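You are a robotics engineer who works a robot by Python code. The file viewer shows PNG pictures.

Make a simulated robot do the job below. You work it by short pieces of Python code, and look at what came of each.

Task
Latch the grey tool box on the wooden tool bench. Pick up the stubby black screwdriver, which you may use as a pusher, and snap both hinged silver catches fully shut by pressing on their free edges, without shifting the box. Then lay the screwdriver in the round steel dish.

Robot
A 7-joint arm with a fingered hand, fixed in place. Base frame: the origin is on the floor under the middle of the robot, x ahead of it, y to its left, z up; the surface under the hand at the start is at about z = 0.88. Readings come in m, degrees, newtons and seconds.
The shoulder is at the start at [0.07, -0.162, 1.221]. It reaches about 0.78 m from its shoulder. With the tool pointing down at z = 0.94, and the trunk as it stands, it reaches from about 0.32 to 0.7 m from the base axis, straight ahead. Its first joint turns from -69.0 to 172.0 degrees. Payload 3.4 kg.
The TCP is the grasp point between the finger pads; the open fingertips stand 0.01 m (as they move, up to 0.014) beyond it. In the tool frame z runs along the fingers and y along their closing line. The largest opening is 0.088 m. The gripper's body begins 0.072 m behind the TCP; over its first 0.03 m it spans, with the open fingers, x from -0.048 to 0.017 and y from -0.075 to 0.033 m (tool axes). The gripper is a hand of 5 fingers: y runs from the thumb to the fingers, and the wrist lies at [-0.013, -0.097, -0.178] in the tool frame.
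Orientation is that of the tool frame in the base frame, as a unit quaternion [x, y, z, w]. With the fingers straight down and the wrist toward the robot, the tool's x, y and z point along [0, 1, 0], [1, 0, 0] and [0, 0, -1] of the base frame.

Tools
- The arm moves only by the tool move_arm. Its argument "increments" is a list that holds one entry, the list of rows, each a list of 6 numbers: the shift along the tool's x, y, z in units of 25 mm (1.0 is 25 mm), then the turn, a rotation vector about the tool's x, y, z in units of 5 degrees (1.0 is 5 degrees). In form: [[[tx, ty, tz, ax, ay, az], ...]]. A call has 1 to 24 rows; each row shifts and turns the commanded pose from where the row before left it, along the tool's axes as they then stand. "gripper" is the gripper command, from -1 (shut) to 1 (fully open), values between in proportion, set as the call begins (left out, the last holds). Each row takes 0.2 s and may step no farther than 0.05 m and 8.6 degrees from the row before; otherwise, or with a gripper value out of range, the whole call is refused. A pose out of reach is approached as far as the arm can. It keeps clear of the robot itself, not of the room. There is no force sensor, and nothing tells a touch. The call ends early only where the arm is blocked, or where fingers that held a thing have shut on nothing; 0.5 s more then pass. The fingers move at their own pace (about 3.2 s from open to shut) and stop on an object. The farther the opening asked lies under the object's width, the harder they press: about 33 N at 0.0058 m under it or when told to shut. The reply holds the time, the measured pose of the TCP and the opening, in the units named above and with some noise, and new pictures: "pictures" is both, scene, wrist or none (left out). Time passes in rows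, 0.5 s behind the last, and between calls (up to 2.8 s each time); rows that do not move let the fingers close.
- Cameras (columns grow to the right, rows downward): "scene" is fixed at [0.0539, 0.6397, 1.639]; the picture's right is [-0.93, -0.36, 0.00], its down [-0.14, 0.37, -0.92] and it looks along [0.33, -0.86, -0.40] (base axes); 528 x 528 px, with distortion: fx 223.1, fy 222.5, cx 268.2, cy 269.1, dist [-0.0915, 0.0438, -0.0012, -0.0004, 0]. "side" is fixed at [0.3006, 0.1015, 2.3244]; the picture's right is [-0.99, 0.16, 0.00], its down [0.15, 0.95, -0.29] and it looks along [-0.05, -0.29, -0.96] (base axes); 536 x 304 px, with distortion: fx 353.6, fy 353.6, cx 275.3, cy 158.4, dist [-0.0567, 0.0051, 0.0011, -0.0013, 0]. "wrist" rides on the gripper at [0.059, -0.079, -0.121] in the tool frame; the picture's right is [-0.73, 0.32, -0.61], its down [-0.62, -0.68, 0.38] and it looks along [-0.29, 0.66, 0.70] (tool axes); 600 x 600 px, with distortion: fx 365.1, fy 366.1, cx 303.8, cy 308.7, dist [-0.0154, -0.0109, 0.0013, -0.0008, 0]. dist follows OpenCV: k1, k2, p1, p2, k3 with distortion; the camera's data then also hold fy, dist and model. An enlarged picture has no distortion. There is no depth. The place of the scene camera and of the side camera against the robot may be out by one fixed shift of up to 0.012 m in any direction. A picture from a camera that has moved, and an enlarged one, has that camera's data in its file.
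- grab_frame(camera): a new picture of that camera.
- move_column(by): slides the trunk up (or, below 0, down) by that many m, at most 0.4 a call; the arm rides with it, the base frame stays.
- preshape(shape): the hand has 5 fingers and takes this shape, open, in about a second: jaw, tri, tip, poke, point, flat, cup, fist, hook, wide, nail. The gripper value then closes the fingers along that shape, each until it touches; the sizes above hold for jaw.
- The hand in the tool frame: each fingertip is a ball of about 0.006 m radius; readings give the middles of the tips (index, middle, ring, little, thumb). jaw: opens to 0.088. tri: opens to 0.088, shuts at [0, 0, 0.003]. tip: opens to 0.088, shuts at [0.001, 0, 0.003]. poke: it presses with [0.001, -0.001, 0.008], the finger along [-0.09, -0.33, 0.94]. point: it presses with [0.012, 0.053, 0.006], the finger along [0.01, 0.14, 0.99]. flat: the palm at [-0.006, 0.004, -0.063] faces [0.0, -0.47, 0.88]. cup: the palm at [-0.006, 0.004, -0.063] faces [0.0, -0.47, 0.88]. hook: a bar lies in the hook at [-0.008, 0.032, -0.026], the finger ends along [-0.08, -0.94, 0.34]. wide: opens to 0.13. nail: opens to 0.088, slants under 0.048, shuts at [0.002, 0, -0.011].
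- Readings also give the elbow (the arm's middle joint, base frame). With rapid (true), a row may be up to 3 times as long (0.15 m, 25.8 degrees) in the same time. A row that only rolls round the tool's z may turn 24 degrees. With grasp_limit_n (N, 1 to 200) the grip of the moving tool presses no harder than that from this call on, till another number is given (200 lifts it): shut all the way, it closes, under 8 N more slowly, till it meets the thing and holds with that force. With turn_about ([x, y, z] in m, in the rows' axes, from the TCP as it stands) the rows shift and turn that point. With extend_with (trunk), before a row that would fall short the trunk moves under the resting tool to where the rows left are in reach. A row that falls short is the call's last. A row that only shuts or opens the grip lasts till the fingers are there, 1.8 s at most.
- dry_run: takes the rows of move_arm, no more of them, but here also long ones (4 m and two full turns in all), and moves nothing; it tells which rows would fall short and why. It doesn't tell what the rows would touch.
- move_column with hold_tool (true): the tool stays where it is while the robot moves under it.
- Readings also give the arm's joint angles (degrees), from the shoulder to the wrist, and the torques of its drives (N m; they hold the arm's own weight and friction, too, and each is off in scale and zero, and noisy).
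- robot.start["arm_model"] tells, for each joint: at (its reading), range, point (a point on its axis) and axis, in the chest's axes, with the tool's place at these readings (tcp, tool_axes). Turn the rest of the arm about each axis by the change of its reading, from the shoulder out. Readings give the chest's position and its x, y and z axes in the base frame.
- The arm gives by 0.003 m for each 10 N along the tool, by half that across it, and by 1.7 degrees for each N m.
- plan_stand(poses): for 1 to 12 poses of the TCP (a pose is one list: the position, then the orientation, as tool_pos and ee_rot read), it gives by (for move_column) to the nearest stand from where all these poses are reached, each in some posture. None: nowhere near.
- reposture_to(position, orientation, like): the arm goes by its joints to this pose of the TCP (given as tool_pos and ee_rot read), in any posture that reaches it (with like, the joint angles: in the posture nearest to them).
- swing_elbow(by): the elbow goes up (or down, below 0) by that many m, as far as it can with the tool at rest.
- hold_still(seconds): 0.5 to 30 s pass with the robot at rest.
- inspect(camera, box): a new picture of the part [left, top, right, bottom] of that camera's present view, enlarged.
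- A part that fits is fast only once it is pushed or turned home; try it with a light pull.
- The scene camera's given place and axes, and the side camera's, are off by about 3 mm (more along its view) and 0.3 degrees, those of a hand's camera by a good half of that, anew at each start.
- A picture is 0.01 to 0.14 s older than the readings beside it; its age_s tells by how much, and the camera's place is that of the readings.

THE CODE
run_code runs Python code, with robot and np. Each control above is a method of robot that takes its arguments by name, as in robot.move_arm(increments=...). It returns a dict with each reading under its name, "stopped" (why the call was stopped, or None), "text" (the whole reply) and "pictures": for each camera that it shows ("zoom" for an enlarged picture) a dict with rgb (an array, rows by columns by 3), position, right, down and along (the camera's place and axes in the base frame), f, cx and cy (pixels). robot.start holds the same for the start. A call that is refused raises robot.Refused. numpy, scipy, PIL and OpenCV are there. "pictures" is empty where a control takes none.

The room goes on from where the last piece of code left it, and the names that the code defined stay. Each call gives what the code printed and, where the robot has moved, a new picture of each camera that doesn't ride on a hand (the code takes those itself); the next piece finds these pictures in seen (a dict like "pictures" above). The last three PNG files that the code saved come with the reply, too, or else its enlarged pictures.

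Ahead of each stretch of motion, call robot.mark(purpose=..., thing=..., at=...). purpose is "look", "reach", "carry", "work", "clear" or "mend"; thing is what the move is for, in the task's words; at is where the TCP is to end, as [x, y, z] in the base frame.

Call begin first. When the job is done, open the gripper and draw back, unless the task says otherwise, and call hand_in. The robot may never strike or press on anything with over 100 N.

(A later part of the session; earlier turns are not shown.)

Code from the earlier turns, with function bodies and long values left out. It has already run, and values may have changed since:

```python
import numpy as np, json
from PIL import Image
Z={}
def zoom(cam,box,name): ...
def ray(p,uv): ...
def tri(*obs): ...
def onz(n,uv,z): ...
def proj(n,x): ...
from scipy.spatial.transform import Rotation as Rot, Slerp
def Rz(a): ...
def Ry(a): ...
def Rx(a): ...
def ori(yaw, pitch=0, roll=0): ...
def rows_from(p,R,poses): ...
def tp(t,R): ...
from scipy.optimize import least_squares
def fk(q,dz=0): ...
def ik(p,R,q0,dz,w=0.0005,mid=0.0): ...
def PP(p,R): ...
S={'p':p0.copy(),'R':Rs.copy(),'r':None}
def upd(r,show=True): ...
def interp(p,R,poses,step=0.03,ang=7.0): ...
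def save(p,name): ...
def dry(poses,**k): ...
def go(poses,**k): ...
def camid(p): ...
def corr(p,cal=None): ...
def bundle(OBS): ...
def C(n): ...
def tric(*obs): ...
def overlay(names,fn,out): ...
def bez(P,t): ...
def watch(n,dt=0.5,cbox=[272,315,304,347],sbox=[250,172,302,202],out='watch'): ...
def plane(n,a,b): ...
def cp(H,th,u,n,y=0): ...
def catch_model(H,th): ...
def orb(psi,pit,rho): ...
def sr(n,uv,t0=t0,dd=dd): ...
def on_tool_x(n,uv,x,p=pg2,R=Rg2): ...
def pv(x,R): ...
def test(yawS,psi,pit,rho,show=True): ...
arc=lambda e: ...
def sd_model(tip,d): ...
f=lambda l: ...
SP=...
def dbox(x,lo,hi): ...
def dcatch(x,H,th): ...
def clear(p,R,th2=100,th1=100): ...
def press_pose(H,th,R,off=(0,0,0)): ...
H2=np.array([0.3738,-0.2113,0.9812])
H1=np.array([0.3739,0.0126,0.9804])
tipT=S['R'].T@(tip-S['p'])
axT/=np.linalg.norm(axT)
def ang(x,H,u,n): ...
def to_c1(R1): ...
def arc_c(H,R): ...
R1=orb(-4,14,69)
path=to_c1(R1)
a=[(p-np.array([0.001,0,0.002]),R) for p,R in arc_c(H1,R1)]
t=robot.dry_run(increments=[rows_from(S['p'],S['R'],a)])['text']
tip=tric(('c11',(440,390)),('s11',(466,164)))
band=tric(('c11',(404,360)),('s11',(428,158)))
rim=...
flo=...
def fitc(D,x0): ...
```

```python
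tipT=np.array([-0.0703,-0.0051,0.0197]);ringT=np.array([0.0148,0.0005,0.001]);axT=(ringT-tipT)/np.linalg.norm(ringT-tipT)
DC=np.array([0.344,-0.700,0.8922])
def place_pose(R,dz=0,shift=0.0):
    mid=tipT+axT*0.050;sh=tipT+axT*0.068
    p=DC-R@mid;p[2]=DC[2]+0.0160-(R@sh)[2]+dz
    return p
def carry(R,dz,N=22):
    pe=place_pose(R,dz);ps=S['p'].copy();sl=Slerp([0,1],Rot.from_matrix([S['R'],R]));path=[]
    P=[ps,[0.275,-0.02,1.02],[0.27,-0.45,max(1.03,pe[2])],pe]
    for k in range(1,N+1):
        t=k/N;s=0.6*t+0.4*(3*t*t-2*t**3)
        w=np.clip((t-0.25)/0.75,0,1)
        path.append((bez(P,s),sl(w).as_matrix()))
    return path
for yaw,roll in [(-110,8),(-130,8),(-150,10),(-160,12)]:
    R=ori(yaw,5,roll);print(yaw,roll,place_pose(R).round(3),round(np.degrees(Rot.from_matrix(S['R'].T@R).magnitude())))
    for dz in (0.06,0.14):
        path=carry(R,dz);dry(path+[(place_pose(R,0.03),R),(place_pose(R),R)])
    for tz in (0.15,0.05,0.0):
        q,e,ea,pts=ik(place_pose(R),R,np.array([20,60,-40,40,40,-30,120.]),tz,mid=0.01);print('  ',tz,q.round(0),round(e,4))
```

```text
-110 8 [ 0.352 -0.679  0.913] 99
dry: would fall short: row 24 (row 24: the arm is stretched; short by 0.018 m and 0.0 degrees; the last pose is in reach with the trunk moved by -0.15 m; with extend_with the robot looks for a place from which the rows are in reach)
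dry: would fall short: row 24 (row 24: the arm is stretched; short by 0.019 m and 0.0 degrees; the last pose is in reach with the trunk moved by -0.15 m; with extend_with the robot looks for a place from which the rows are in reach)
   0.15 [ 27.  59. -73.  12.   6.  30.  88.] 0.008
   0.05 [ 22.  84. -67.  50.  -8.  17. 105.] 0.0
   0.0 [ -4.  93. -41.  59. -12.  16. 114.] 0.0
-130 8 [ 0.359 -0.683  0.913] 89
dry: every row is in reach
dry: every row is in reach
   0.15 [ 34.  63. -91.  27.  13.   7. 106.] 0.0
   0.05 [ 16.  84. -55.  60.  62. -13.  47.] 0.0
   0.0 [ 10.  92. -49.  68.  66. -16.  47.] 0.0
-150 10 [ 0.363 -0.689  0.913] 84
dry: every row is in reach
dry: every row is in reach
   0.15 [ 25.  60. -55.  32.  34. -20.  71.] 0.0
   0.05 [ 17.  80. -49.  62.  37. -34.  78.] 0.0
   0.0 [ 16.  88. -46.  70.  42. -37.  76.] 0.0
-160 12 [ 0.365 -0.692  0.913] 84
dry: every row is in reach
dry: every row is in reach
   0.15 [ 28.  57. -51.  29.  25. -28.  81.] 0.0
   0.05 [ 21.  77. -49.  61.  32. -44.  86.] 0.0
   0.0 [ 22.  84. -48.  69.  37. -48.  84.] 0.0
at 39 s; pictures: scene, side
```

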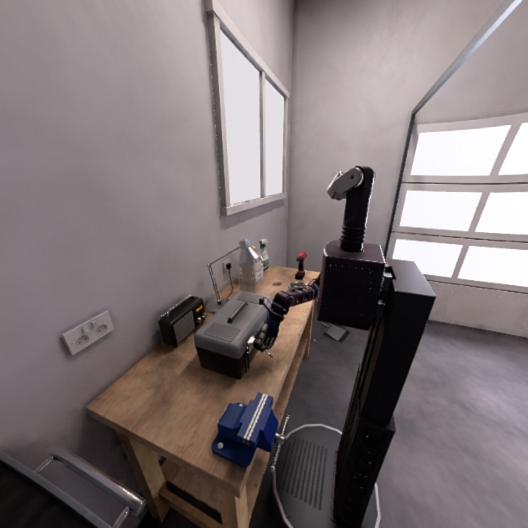

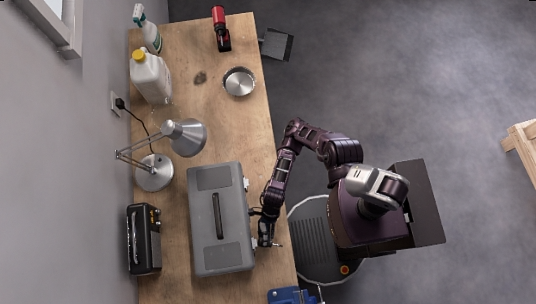

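```python
Rd=ori(-145,5,8);pe=place_pose(Rd,0.028);ps=S['p'].copy();sl=Slerp([0,1],Rot.from_matrix([S['R'],Rd]))
P=[ps,[0.27,-0.02,1.02],[0.265,-0.35,1.02],pe+[-0.015,0.05,0.08],pe]
tt=np.linspace(0,1,400);cur=np.array([bez(P,t) for t in tt]);L=np.r_[0,np.cumsum(np.linalg.norm(np.diff(cur,axis=0),axis=1))]
N=23;v=np.minimum(1,np.minimum((np.arange(N)+1)/4,(N-np.arange(N))/5));sv=np.cumsum(v)/v.sum()
path=[]
for s in sv:
    w=np.clip((s-0.17)/0.80,0,1);w=0.5*w+0.5*(3*w*w-2*w**3)
    path.append((bez(P,np.interp(s*L[-1],L,tt)),sl(min(w,1)).as_matrix()))
low=1
for p,R in path:
    pts=[(p+R@c,r) for _,c,r in SP]+[(p+R@tipT,0.003),(p+R@ringT,0.019)]
    dr=min(np.hypot(np.hypot(*(x[:2]-DC[:2]))-0.075,x[2]-0.922)-r for x,r in pts);low=min(low,dr)
    print(p.round(3),clear(p,R,0,0),'rim',round(dr*1000))
rows=np.array(rows_from(S['p'],S['R'],path));print(np.linalg.norm(rows[:,:3],axis=1).max()*25,np.linalg.norm(rows[:,3:],axis=1).max()*5)
t=robot.dry_run(increments=[rows_from(S['p'],S['R'],path+[(place_pose(Rd),Rd)])])['text'];print(t)
if t.startswith('every') and low>0.015:
    robot.mark(purpose='carry',thing='stubby black screwdriver, to the round steel dish',at=[float(x) for x in place_pose(Rd)])
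    r=go(path,pictures='wrist');save(r['pictures']['wrist'],'w12')
    zoom('scene',[282,266,315,299],'c12')
    zoom('side',[205,60,275,100],'s12')
```

```text
[0.326 0.007 1.017] bench 94 pip; box 26 pip; c2 106 flange; c1 25 dip; rim 510
[ 0.315 -0.008  1.018] bench 95 pip; box 36 pip; c2 99 palm; c1 36 tip; rim 498
[ 0.306 -0.034  1.018] bench 95 pip; box 46 pip; c2 85 palm; c1 52 tip; rim 476
[ 0.298 -0.071  1.018] bench 96 pip; box 54 pip; c2 66 mcp; c1 80 ttip; rim 446
[ 0.293 -0.108  1.019] bench 96 pip; box 58 pip; c2 51 mcp; c1 108 ttip; rim 417
[ 0.291 -0.146  1.019] bench 98 pip; box 60 pip; c2 50 mcp; c1 138 ttip; rim 396
[ 0.29  -0.184  1.018] bench 100 dip; box 60 pip; c2 53 pip; c1 170 ttip; rim 374
[ 0.29  -0.221  1.018] bench 101 dip; box 58 pip; c2 58 tip; c1 203 ttip; rim 345
[ 0.291 -0.259  1.017] bench 103 dip; box 56 pip; c2 66 tip; c1 237 ttip; rim 312
[ 0.294 -0.296  1.016] bench 105 dip; box 60 dip; c2 82 ttip; c1 271 ttip; rim 279
[ 0.297 -0.334  1.015] bench 107 dip; box 70 tip; c2 103 ttip; c1 305 ttip; rim 249
[ 0.301 -0.371  1.014] bench 107 tip; box 86 ttip; c2 129 ttip; c1 340 ttip; rim 215
[ 0.305 -0.408  1.012] bench 108 tip; box 108 ttip; c2 160 ttip; c1 366 cam; rim 183
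[ 0.31  -0.445  1.009] bench 108 tip; box 123 cam; c2 186 cam; c1 381 cam; rim 153
[ 0.316 -0.482  1.006] bench 107 tip; box 130 cam; c2 194 cam; c1 396 cam; rim 126
[ 0.323 -0.519  1.002] bench 105 tip; box 139 cam; c2 205 cam; c1 412 cam; rim 99
[ 0.33  -0.556  0.996] bench 103 tip; box 151 cam; c2 218 cam; c1 431 cam; rim 75
[ 0.338 -0.592  0.989] bench 97 tip; box 167 cam; c2 235 cam; c1 451 cam; rim 52
[ 0.346 -0.627  0.98 ] bench 86 ttip; box 187 cam; c2 254 cam; c1 474 cam; rim 37
[ 0.353 -0.654  0.969] bench 75 ttip; box 206 cam; c2 271 cam; c1 493 cam; rim 29
[ 0.358 -0.673  0.957] bench 62 ttip; box 220 cam; c2 284 cam; c1 507 cam; rim 26
[ 0.361 -0.683  0.947] bench 52 ttip; box 230 cam; c2 294 cam; c1 517 cam; rim 24
[ 0.363 -0.688  0.941] bench 46 ttip; box 234 cam; c2 297 cam; c1 521 cam; rim 23
37.57870659411931 6.69386472774847
every row is in reach
fingertips at the last pose, as now bent (base frame): [[0.376, -0.701, 0.91], [0.364, -0.708, 0.911], [0.349, -0.712, 0.914], [0.339, -0.718, 0.925], [0.348, -0.669, 0.904]]
stopped: None
time_s: 44.2
tool_pos: [0.3604, -0.6865, 0.9384]
ee_rot: [0.95, 0.303, -0.022, 0.077]
gripper_width: 0.0261
shape: jaw
fingertips: [[0.005, 0.0202, 0.0031], [-0.009, 0.0192, 0.0026], [-0.0232, 0.0153, -0.0008], [-0.0362, 0.0148, -0.01], [0.0009, -0.0219, 0.0032]]
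joint angles: [17.1, 67.9, -46.0, 45.3, 39.5, -23.0, 63.8]
joint torques: [6.96, 18.34, 2.09, -0.54, -0.26, 0.11, -0.02]
elbow: [0.1279, -0.4386, 1.2475]
joints allow a turn about the tool's z of: [50.0, -10.0]
trunk travel left (down, up): [-0.857, 0.083]
chest position: [0.0003, -0.0047, 1.3704]
chest axes: [[1.0, 0.0, -0.0001], [0.0, 1.0, 0.003], [0.0001, -0.003, 1.0]]
rows 23 err mm [-2.2  1.2 -2.6] deg [ 0.33 -0.07 -0.05]
c12 (528, 528, 3) {'position': array([0.0539, 0.6397, 1.639 ]), 'right': array([-0.9333, -0.3591,  0.    ]), 'down': array([-0.1422,  0.3697, -0.9182]), 'along': array([ 0.3297, -0.8569, -0.3962]), 'f': 3195.5, 'cx': -172.7, 'cy': 70.1, 'age_s': 0.126}
s12 (306, 536, 3) {'position': array([0.3006, 0.1015, 2.3244]), 'right': array([-0.9877,  0.1565,  0.    ]), 'down': array([ 0.1498,  0.9452, -0.2902]), 'along': array([-0.0454, -0.2866, -0.957 ]), 'f': 2670.0, 'cx': 536.0, 'cy': 748.3, 'age_s': 0.089}
at 44 s; pictures: scene, side, w12.png, c12.png, s12.png
```

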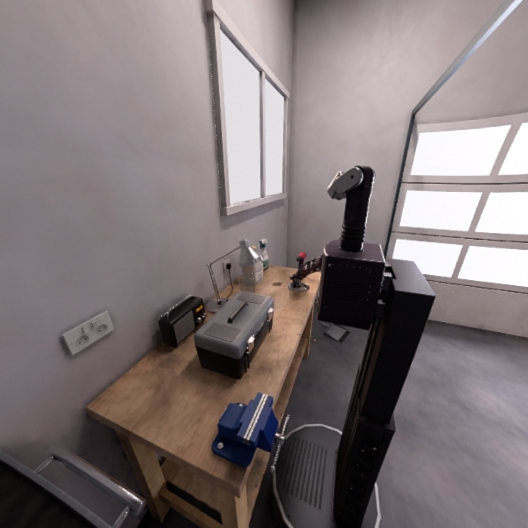

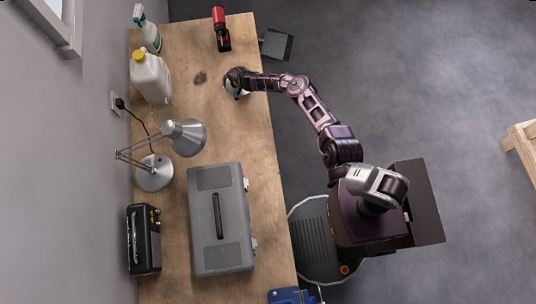

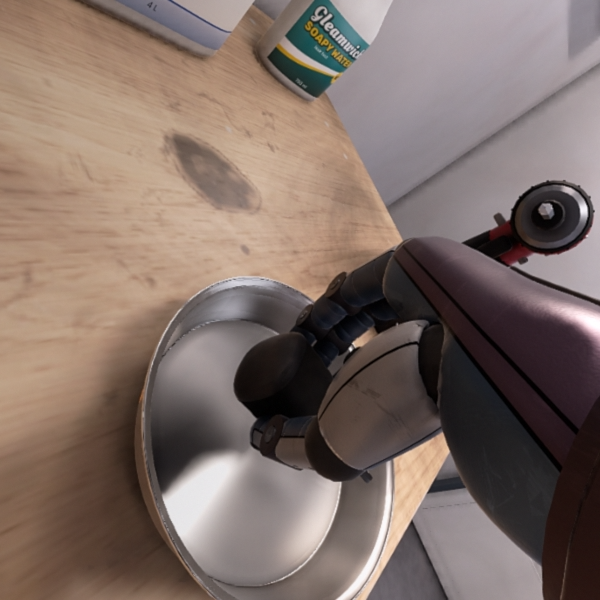

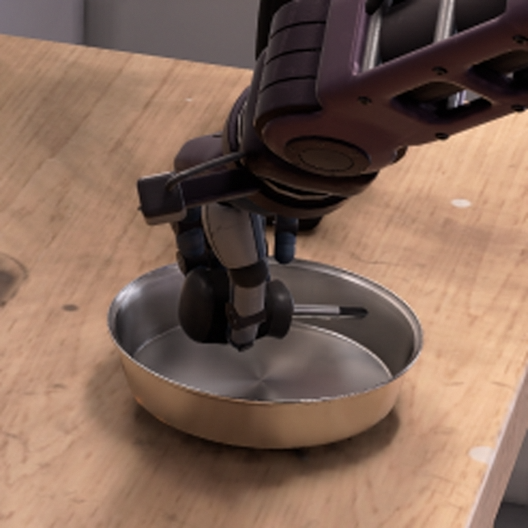

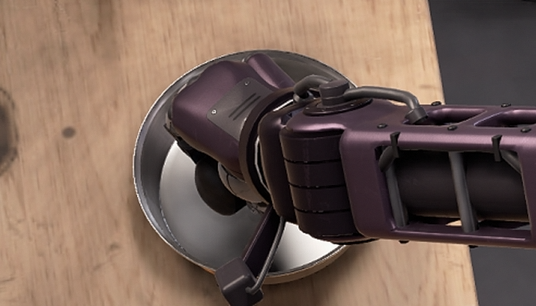

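```python
rim['w12']=[(245,277),(190,300),(143,420),(160,520),(393,470),(375,560),(300,291)]
flo['w12']=[(232,320),(185,335),(245,586),(310,559),(340,490),(270,328)]
print('rim',fitc(rim,[0.34,-0.7,0.91,0.075]));print('floor',fitc(flo,[0.34,-0.7,0.885,0.06]))
print('rim w only',fitc({k:rim[k] for k in('w12','s_dish')},[0.34,-0.7,0.91,0.075]));print('floor',fitc({k:flo[k] for k in('w12','s_dish')},[0.34,-0.7,0.885,0.06]))
tp_=tric(('c12',(368,313)),('w12',(369,479)));print(tp_,S['R'].T@(tp_[0]-S['p']))
th=np.linspace(0,2*np.pi,60)
circ=lambda z,r:([np.array([DC[0]+r*np.cos(t),DC[1]+r*np.sin(t),z]) for t in th],(0,255,255))
overlay(['w12','c12'],lambda:sd_model(S['p']+S['R']@tipT,-S['R']@axT)+[circ(0.8922,0.0625),circ(0.922,0.0748)],'ov')
```

```text
rim (array([ 0.344 , -0.7007,  0.9215,  0.0747]), np.float64(0.0018))
floor (array([ 0.3441, -0.6993,  0.8938,  0.0625]), np.float64(0.0036))
rim w only (array([ 0.344 , -0.7014,  0.9209,  0.0749]), np.float64(0.0015))
floor (array([ 0.3441, -0.6995,  0.8953,  0.0624]), np.float64(0.001))
(array([ 0.3003, -0.7286,  0.923 ]), [0.0002, 0.0002]) [-0.07173    -0.00294791  0.02162629]
at 44 s; pictures: ov.png
```

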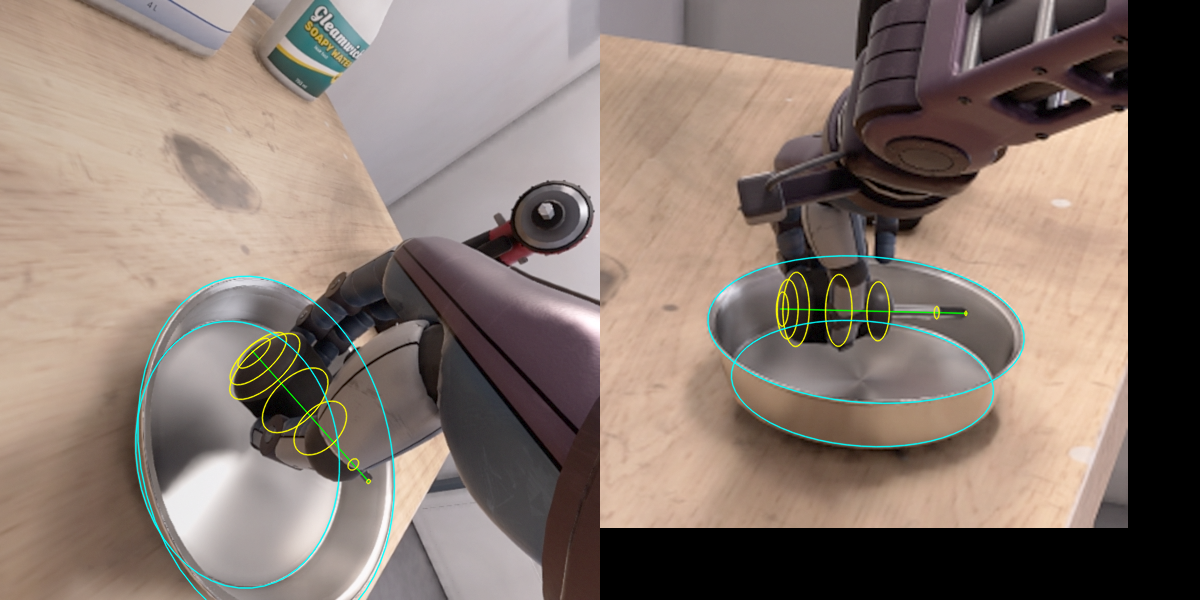

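```python
pf=place_pose(Rd);pf[2]=0.9128;print(pf)
ps=S['p'].copy()
path=[(ps+(pf-ps)*s,Rd) for s in (0.35,0.68,0.9,1.0)]
r=go(path,pictures='wrist');Z['w13']=r['pictures']['wrist']
zoom('wrist',[215,295,415,495],'w13_sd')
zoom('scene',[282,266,315,299],'c13')
```

```text
[ 0.36261033 -0.68772982  0.9128    ]
stopped: None
time_s: 45.5
tool_pos: [0.3637, -0.6904, 0.9116]
ee_rot: [0.95, 0.302, -0.021, 0.08]
gripper_width: 0.0264
shape: jaw
fingertips: [[0.005, 0.0202, 0.0031], [-0.009, 0.0192, 0.0026], [-0.0226, 0.013, 0.0002], [-0.0362, 0.0148, -0.01], [0.0009, -0.0219, 0.0032]]
joint angles: [22.7, 60.8, -48.3, 31.7, 45.6, -17.3, 53.0]
joint torques: [7.3, 15.84, 1.3, -1.18, -0.09, 0.22, -0.02]
elbow: [0.1537, -0.4199, 1.2235]
joints allow a turn about the tool's z of: [30.0, 0.0]
trunk travel left (down, up): [-0.857, 0.083]
chest position: [0.0003, -0.0044, 1.3705]
chest axes: [[1.0, 0.0, -0.0002], [0.0, 1.0, 0.0028], [0.0002, -0.0028, 1.0]]
rows 4 err mm [ 1.1 -2.7 -1.2] deg [-0.03 -0.07  0.08]
w13_sd (600, 600, 3) {'position': array([ 0.365 , -0.573 ,  1.0155]), 'right': array([-0.413 , -0.5729,  0.708 ]), 'down': array([-0.8986,  0.1296, -0.4193]), 'along': array([ 0.1484, -0.8093, -0.5682]), 'f': 1089.5, 'cx': 265.9, 'cy': 41.8, 'age_s': 0.033}
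c13 (528, 528, 3) {'position': array([0.0539, 0.6397, 1.639 ]), 'right': array([-0.9333, -0.3591,  0.    ]), 'down': array([-0.1422,  0.3697, -0.9182]), 'along': array([ 0.3297, -0.8569, -0.3962]), 'f': 3195.5, 'cx': -172.7, 'cy': 70.1, 'age_s': 0.094}
at 46 s; pictures: scene, side, w13_sd.png, c13.png
```

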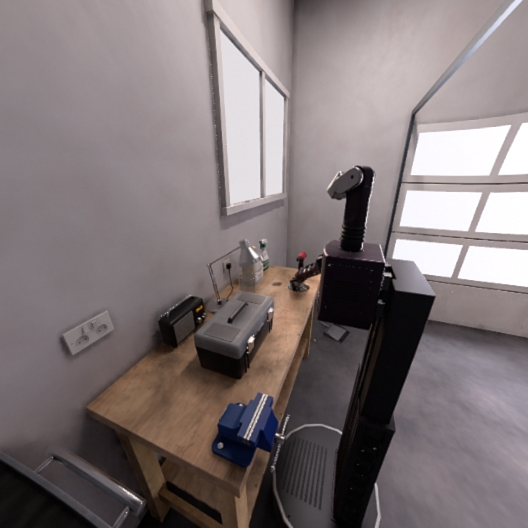

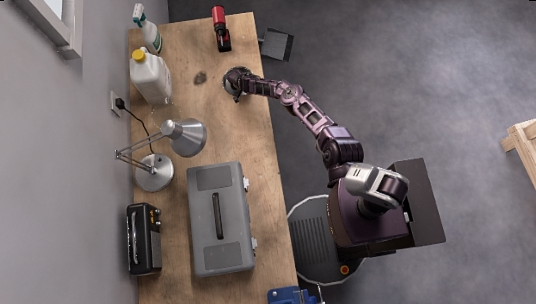

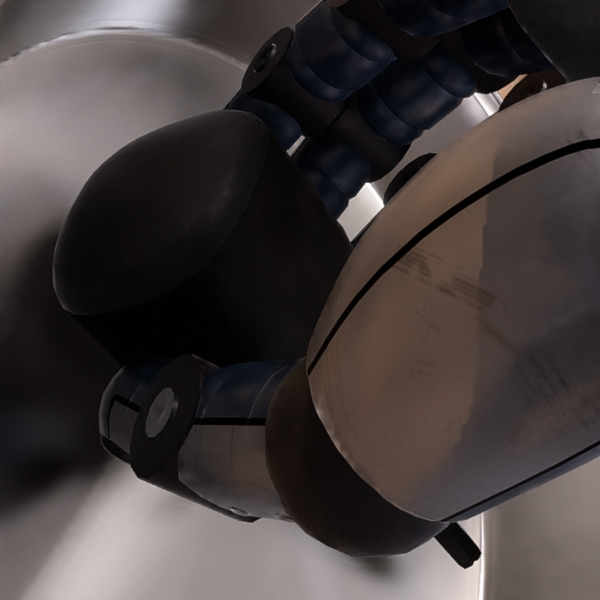

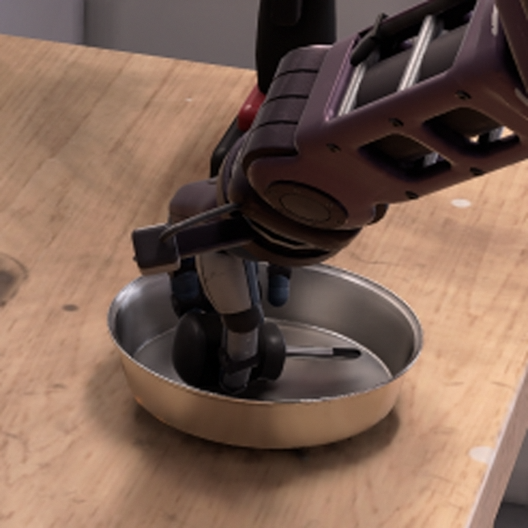

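```python
tp_=tric(('c13',(361,354)),('w13_sd',(474,562)));print(tp_,S['R'].T@(tp_[0]-S['p']))
x=tp_[0]
for z in (0.89,0.885,0.88,0.875,0.87): print(z,'floor',(z+x[2])/2,proj(C('w13_sd'),[x[0],x[1],z]).round(0),proj(C('c13'),[x[0],x[1],z]).round(0))
zoom('wrist',[290,430,400,540],'w13_tip')
for z in (x[2],0.89,0.885,0.88,0.875,0.87): print(z,proj(C('w13_tip'),[x[0],x[1],z]).round(0))
save(Z['w13'],'w13')
```

```text
(array([ 0.3024, -0.7301,  0.8998]), [0.0004, 0.0004]) [-0.07166415 -0.00504921  0.01765717]
0.89 floor 0.8949 [425. 570.] [360. 371.]
0.885 floor 0.8924000000000001 [402. 575.] [359. 380.]
0.88 floor 0.8899 [381. 578.] [359. 389.]
0.875 floor 0.8874 [359. 582.] [358. 399.]
0.87 floor 0.8849 [338. 586.] [357. 408.]
w13_tip (600, 600, 3) {'position': array([ 0.365 , -0.573 ,  1.0155]), 'right': array([-0.413 , -0.5729,  0.708 ]), 'down': array([-0.8986,  0.1296, -0.4193]), 'along': array([ 0.1484, -0.8093, -0.5682]), 'f': 1966.3, 'cx': 75.5, 'cy': -651.9, 'age_s': 0.033}
0.8998 [447. 287.]
0.89 [363. 302.]
0.885 [322. 310.]
0.88 [282. 317.]
0.875 [244. 324.]
0.87 [206. 330.]
at 46 s; pictures: w13_tip.png, w13.png
```

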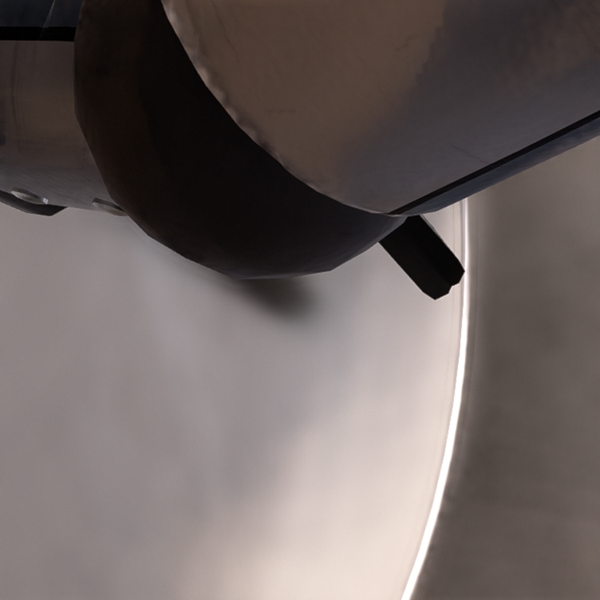

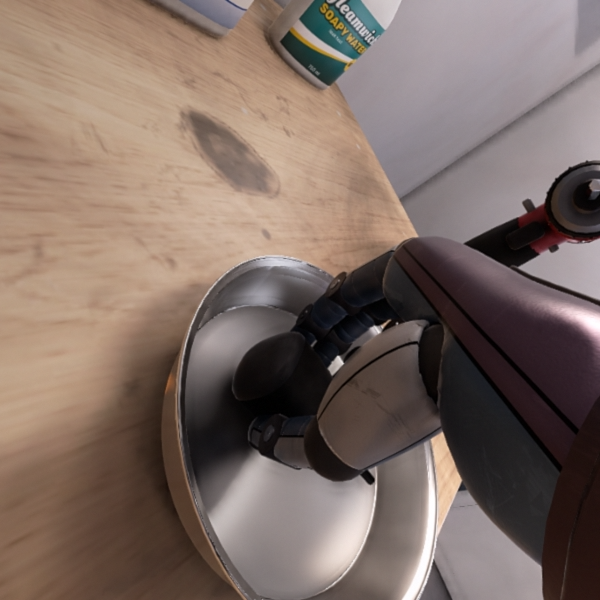

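```python
pend=np.array([0.33,-0.60,1.07])
robot.mark(purpose='clear',thing='stubby black screwdriver',at=[float(x) for x in pend])
r=upd(robot.move_arm(increments=[[[0]*6]],gripper=0.12))
ps=S['p'].copy()
path=[(ps+[0,0.001,0.01],Rd),(ps+[-0.001,0.003,0.028],Rd),(ps+[-0.003,0.008,0.054],Rd),(ps+[-0.009,0.022,0.085],Rd),(ps+[-0.017,0.044,0.115],Rd),(ps+[-0.026,0.068,0.14],Rd),(ps+[-0.031,0.083,0.153],Rd),(pend,Rd)]
t=robot.dry_run(increments=[rows_from(S['p'],S['R'],path)])['text'];print(t)
if t.startswith('every') and r['gripper_width']>0.043:
    r=go(path,pictures='wrist');save(r['pictures']['wrist'],'w14')
zoom('scene',[282,266,315,299],'c14')
zoom('scene',[220,280,320,380],'c_box14')
```

```text
stopped: None
time_s: 46.7
tool_pos: [0.3635, -0.6905, 0.9115]
ee_rot: [0.95, 0.302, -0.021, 0.08]
gripper_width: 0.05
shape: jaw
fingertips: [[0.0047, 0.0313, 0.0025], [-0.0086, 0.0311, 0.0035], [-0.0224, 0.0301, 0.0003], [-0.0359, 0.0323, -0.0107], [0.0001, -0.0319, 0.0032]]
joint angles: [22.7, 60.8, -48.3, 31.7, 45.5, -17.4, 53.0]
joint torques: [6.79, 16.33, 1.43, -0.74, -0.12, 0.25, 0.0]
elbow: [0.1537, -0.4199, 1.2235]
joints allow a turn about the tool's z of: [30.0, 0.0]
trunk travel left (down, up): [-0.857, 0.083]
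chest position: [0.0003, -0.0044, 1.3704]
chest axes: [[1.0, 0.0, -0.0001], [0.0, 1.0, 0.0028], [0.0001, -0.0028, 1.0]]
every row is in reach
fingertips at the last pose, as now bent (base frame): [[0.351, -0.621, 1.072], [0.34, -0.629, 1.073], [0.328, -0.636, 1.077], [0.318, -0.643, 1.089], [0.311, -0.573, 1.064]]
stopped: None
time_s: 49.3
tool_pos: [0.3298, -0.5995, 1.071]
ee_rot: [0.95, 0.303, -0.021, 0.079]
gripper_width: 0.0503
shape: jaw
fingertips: [[0.0047, 0.0313, 0.0025], [-0.0086, 0.0311, 0.0035], [-0.0223, 0.0314, 0.0003], [-0.0372, 0.0332, -0.0109], [0.0009, -0.0304, 0.003]]
joint angles: [4.6, 104.1, -51.5, 101.1, 27.7, -40.6, 109.3]
joint torques: [3.86, 16.36, 2.48, -1.95, -0.32, -0.18, -0.03]
elbow: [0.0827, -0.4696, 1.4248]
joints allow a turn about the tool's z of: [40.0, -110.0]
trunk travel left (down, up): [-0.857, 0.083]
chest position: [-0.0008, -0.0024, 1.3706]
chest axes: [[1.0, 0.0, 0.0001], [0.0, 1.0, 0.0027], [-0.0001, -0.0027, 1.0]]
rows 8 err mm [-0.2  0.5  1. ] deg [ 0.08 -0.03 -0.04]
c14 (528, 528, 3) {'position': array([0.0539, 0.6397, 1.639 ]), 'right': array([-0.9333, -0.3591,  0.    ]), 'down': array([-0.1422,  0.3697, -0.9182]), 'along': array([ 0.3297, -0.8569, -0.3962]), 'f': 3195.5, 'cx': -172.7, 'cy': 70.1, 'age_s': 0.098}
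c_box14 (528, 528, 3) {'position': array([0.0539, 0.6397, 1.639 ]), 'right': array([-0.9333, -0.3591,  0.    ]), 'down': array([-0.1422,  0.3697, -0.9182]), 'along': array([ 0.3297, -0.8569, -0.3962]), 'f': 1140.3, 'cx': 254.2, 'cy': -56.2, 'age_s': 0.098}
at 49 s; pictures: scene, side, w14.png, c14.png, c_box14.png
```

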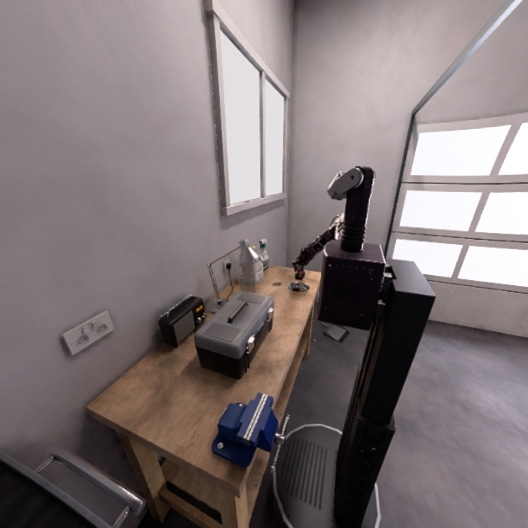

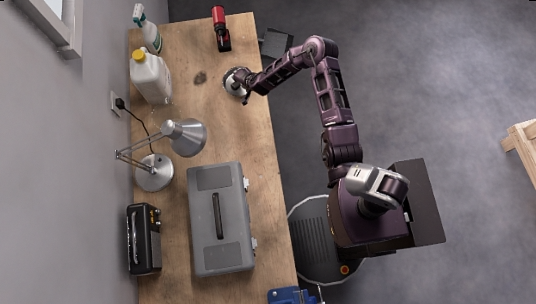

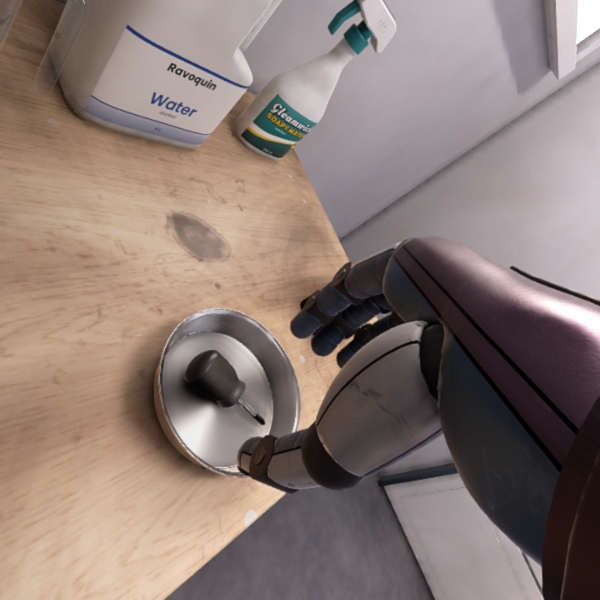

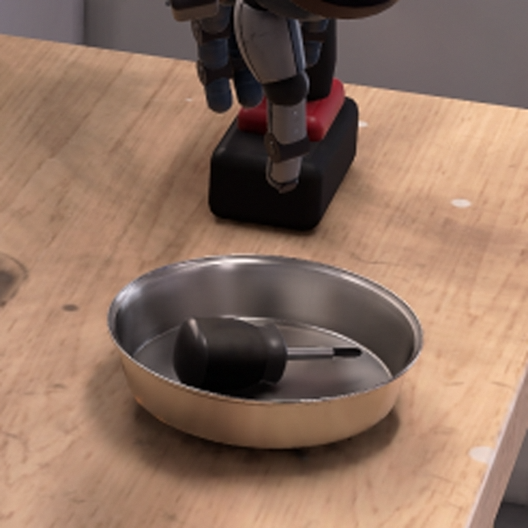

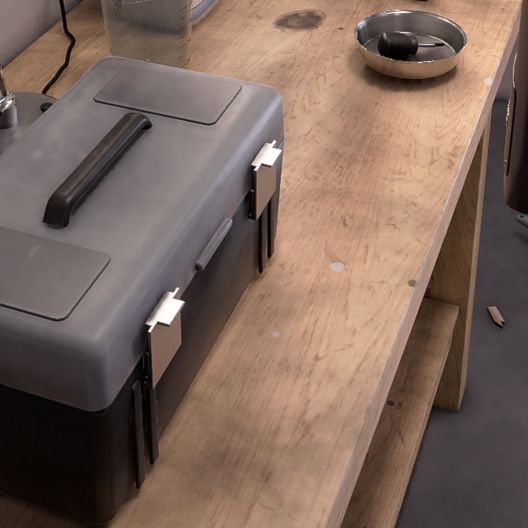

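```python
pend=np.array([0.31,-0.54,1.12])
path=interp(S['p'],S['R'],[(pend,Rd,0.018)])
t=robot.dry_run(increments=[rows_from(S['p'],S['R'],path)])['text'];print(t)
if t.startswith('every'):
    robot.mark(purpose='clear',thing='stubby black screwdriver',at=[float(x) for x in pend])
    go(path,gripper=1)
zoom('scene',[238,333,272,367],'e_c1');zoom('scene',[258,303,288,333],'e_c2')
zoom('side',[232,228,284,258],'e_s1');zoom('side',[224,170,276,200],'e_s2')
zoom('side',[175,150,305,290],'e_box');zoom('side',[100,0,290,200],'e_lamp');zoom('side',[205,60,275,100],'e_dish')
overlay(['e_c1','e_c2','e_s1','e_s2'],lambda:catch_model(H1,0)+catch_model(H2,0),'ov')
A=lambda n:np.asarray(Z[n]['rgb']).astype(float)
Image.fromarray(np.vstack([np.hstack([A(a),A(b),np.clip(np.abs(A(a)-A(b))*3,0,255)]) for a,b in [('s_box','e_box'),('s_lamp','e_lamp'),('s_dish','e_dish')]]).astype('uint8')).save('diff.png')
```

```text
every row is in reach
fingertips at the last pose, as now bent (base frame): [[0.331, -0.561, 1.121], [0.32, -0.569, 1.122], [0.308, -0.577, 1.126], [0.299, -0.584, 1.138], [0.292, -0.514, 1.113]]
stopped: None
time_s: 50.9
tool_pos: [0.3097, -0.5386, 1.1197]
ee_rot: [0.95, 0.302, -0.02, 0.079]
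gripper_width: 0.082
shape: jaw
fingertips: [[0.005, 0.0455, 0.0028], [-0.0091, 0.0496, 0.003], [-0.0234, 0.0499, -0.0007], [-0.0362, 0.0482, -0.016], [-0.0007, -0.0497, 0.0007]]
joint angles: [9.1, 115.0, -54.5, 120.6, 27.8, -49.0, 116.9]
joint torques: [3.12, 14.43, 2.26, -1.57, -0.32, -0.24, -0.03]
elbow: [0.0672, -0.4511, 1.4823]
joints allow a turn about the tool's z of: [150.0, -360.0]
trunk travel left (down, up): [-0.857, 0.083]
chest position: [-0.0009, -0.0023, 1.3706]
chest axes: [[1.0, 0.0, 0.0002], [0.0, 1.0, 0.0026], [-0.0002, -0.0026, 1.0]]
rows 5 err mm [-0.3  1.4 -0.3] deg [0.05 0.07 0.08]
e_c1 (528, 528, 3) {'position': array([0.0539, 0.6397, 1.639 ]), 'right': array([-0.9333, -0.3591,  0.    ]), 'down': array([-0.1422,  0.3697, -0.9182]), 'along': array([ 0.3297, -0.8569, -0.3962]), 'f': 3195.5, 'cx': 456.4, 'cy': -915.7, 'age_s': 0.094}
e_c2 (528, 528, 3) {'position': array([0.0539, 0.6397, 1.639 ]), 'right': array([-0.9333, -0.3591,  0.    ]), 'down': array([-0.1422,  0.3697, -0.9182]), 'along': array([ 0.3297, -0.8569, -0.3962]), 'f': 3195.5, 'cx': 194.4, 'cy': -443.1, 'age_s': 0.111}
e_s1 (306, 536, 3) {'position': array([0.3006, 0.1015, 2.3244]), 'right': array([-0.9877,  0.1565,  0.    ]), 'down': array([ 0.1498,  0.9452, -0.2902]), 'along': array([-0.0454, -0.2866, -0.957 ]), 'f': 3577.8, 'cx': 443.4, 'cy': -705.4, 'age_s': 0.112}
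e_s2 (306, 536, 3) {'position': array([0.3006, 0.1015, 2.3244]), 'right': array([-0.9877,  0.1565,  0.    ]), 'down': array([ 0.1498,  0.9452, -0.2902]), 'along': array([-0.0454, -0.2866, -0.957 ]), 'f': 3608.7, 'cx': 526.5, 'cy': -118.4, 'age_s': 0.12}
e_box (306, 536, 3) {'position': array([0.3006, 0.1015, 2.3244]), 'right': array([-0.9877,  0.1565,  0.    ]), 'down': array([ 0.1498,  0.9452, -0.2902]), 'along': array([-0.0454, -0.2866, -0.957 ]), 'f': 765.9, 'cx': 345.1, 'cy': 18.2, 'age_s': 0.077}
e_lamp (306, 536, 3) {'position': array([0.3006, 0.1015, 2.3244]), 'right': array([-0.9877,  0.1565,  0.    ]), 'down': array([ 0.1498,  0.9452, -0.2902]), 'along': array([-0.0454, -0.2866, -0.957 ]), 'f': 529.1, 'cx': 391.1, 'cy': 243.3, 'age_s': 0.064}
e_dish (306, 536, 3) {'position': array([0.3006, 0.1015, 2.3244]), 'right': array([-0.9877,  0.1565,  0.    ]), 'down': array([ 0.1498,  0.9452, -0.2902]), 'along': array([-0.0454, -0.2866, -0.957 ]), 'f': 2670.0, 'cx': 536.0, 'cy': 748.3, 'age_s': 0.108}
at 55 s; pictures: scene, side, e_dish.png, ov.png, diff.png
```

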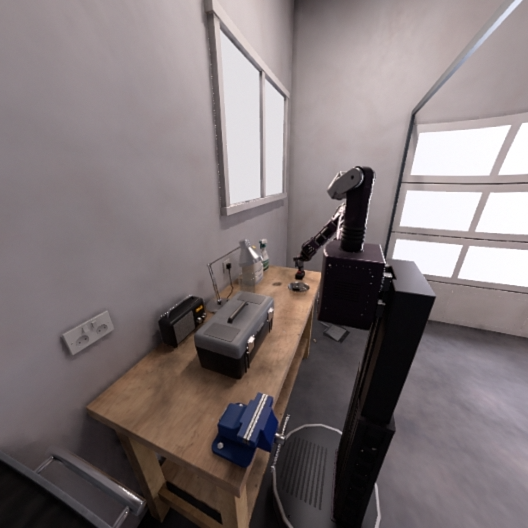

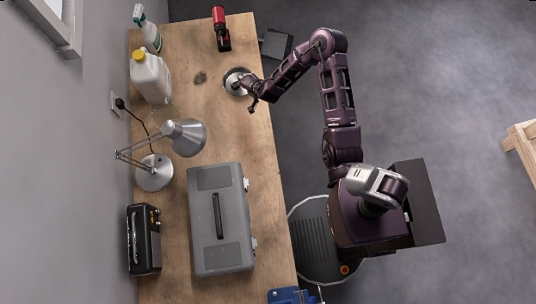

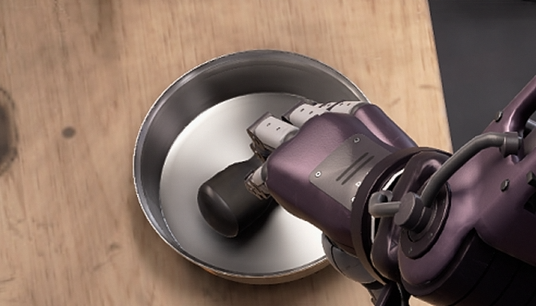

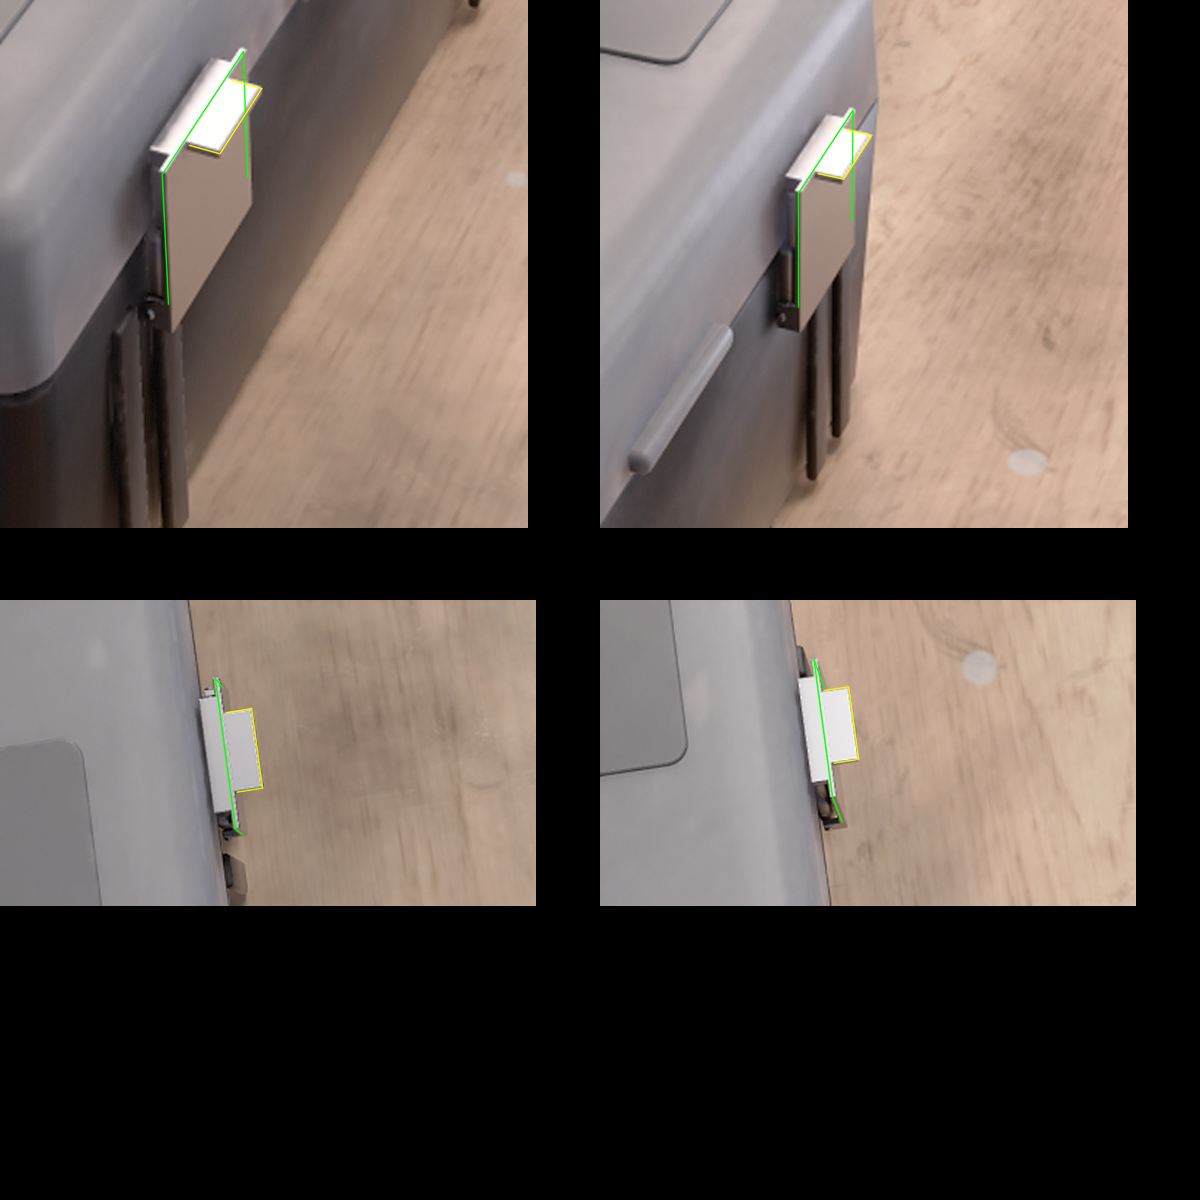

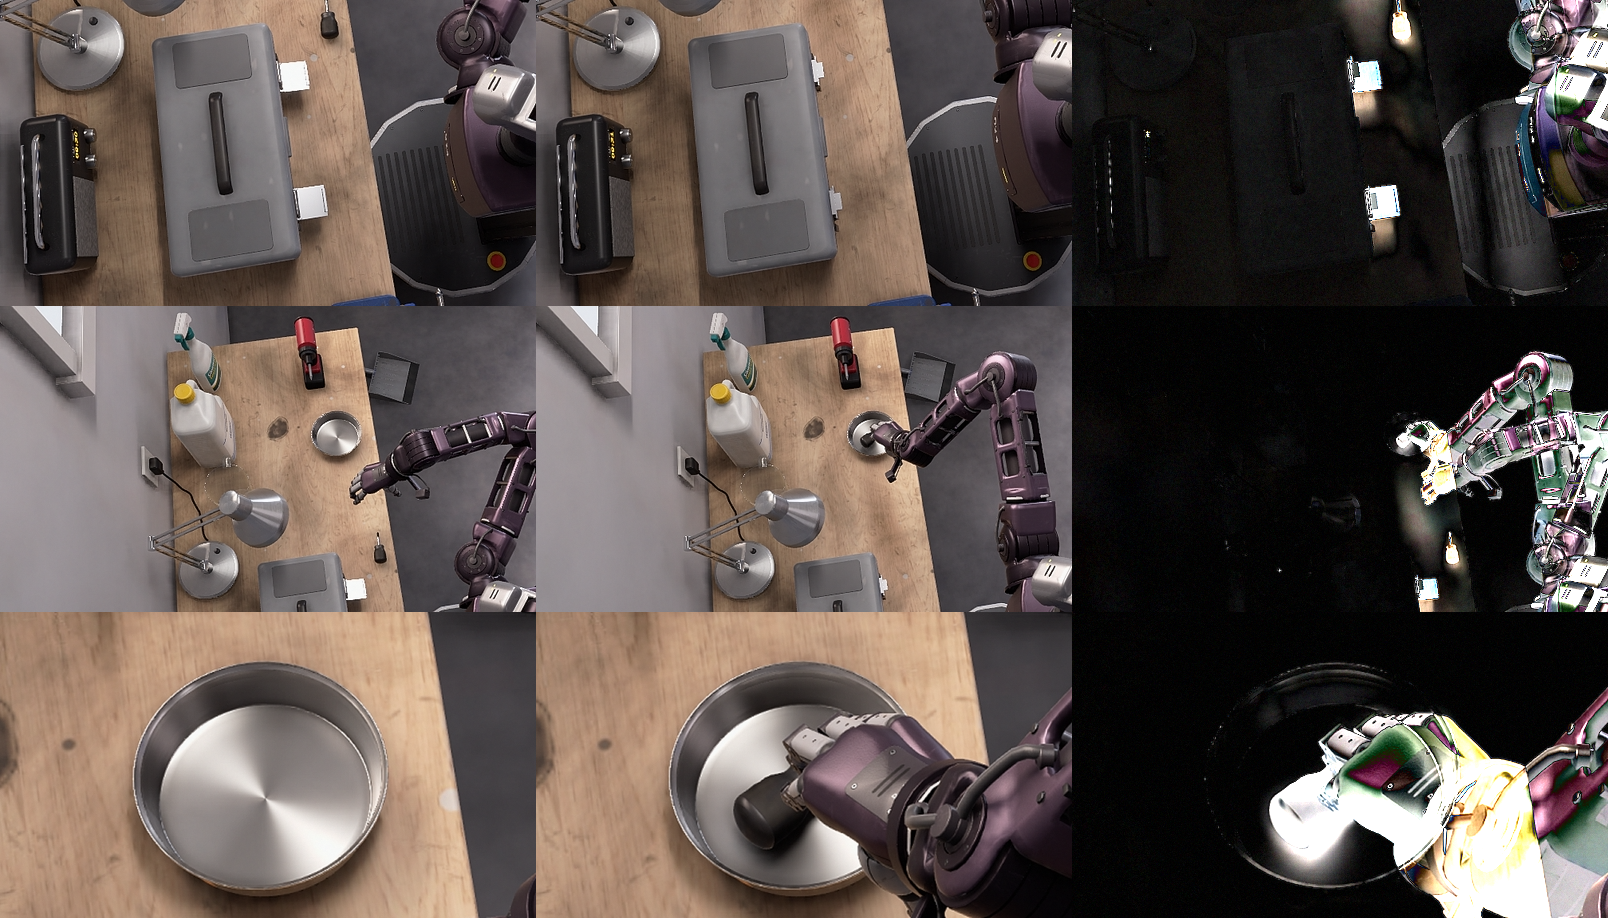

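Request:
hand_in()

```text
Handed in.
```

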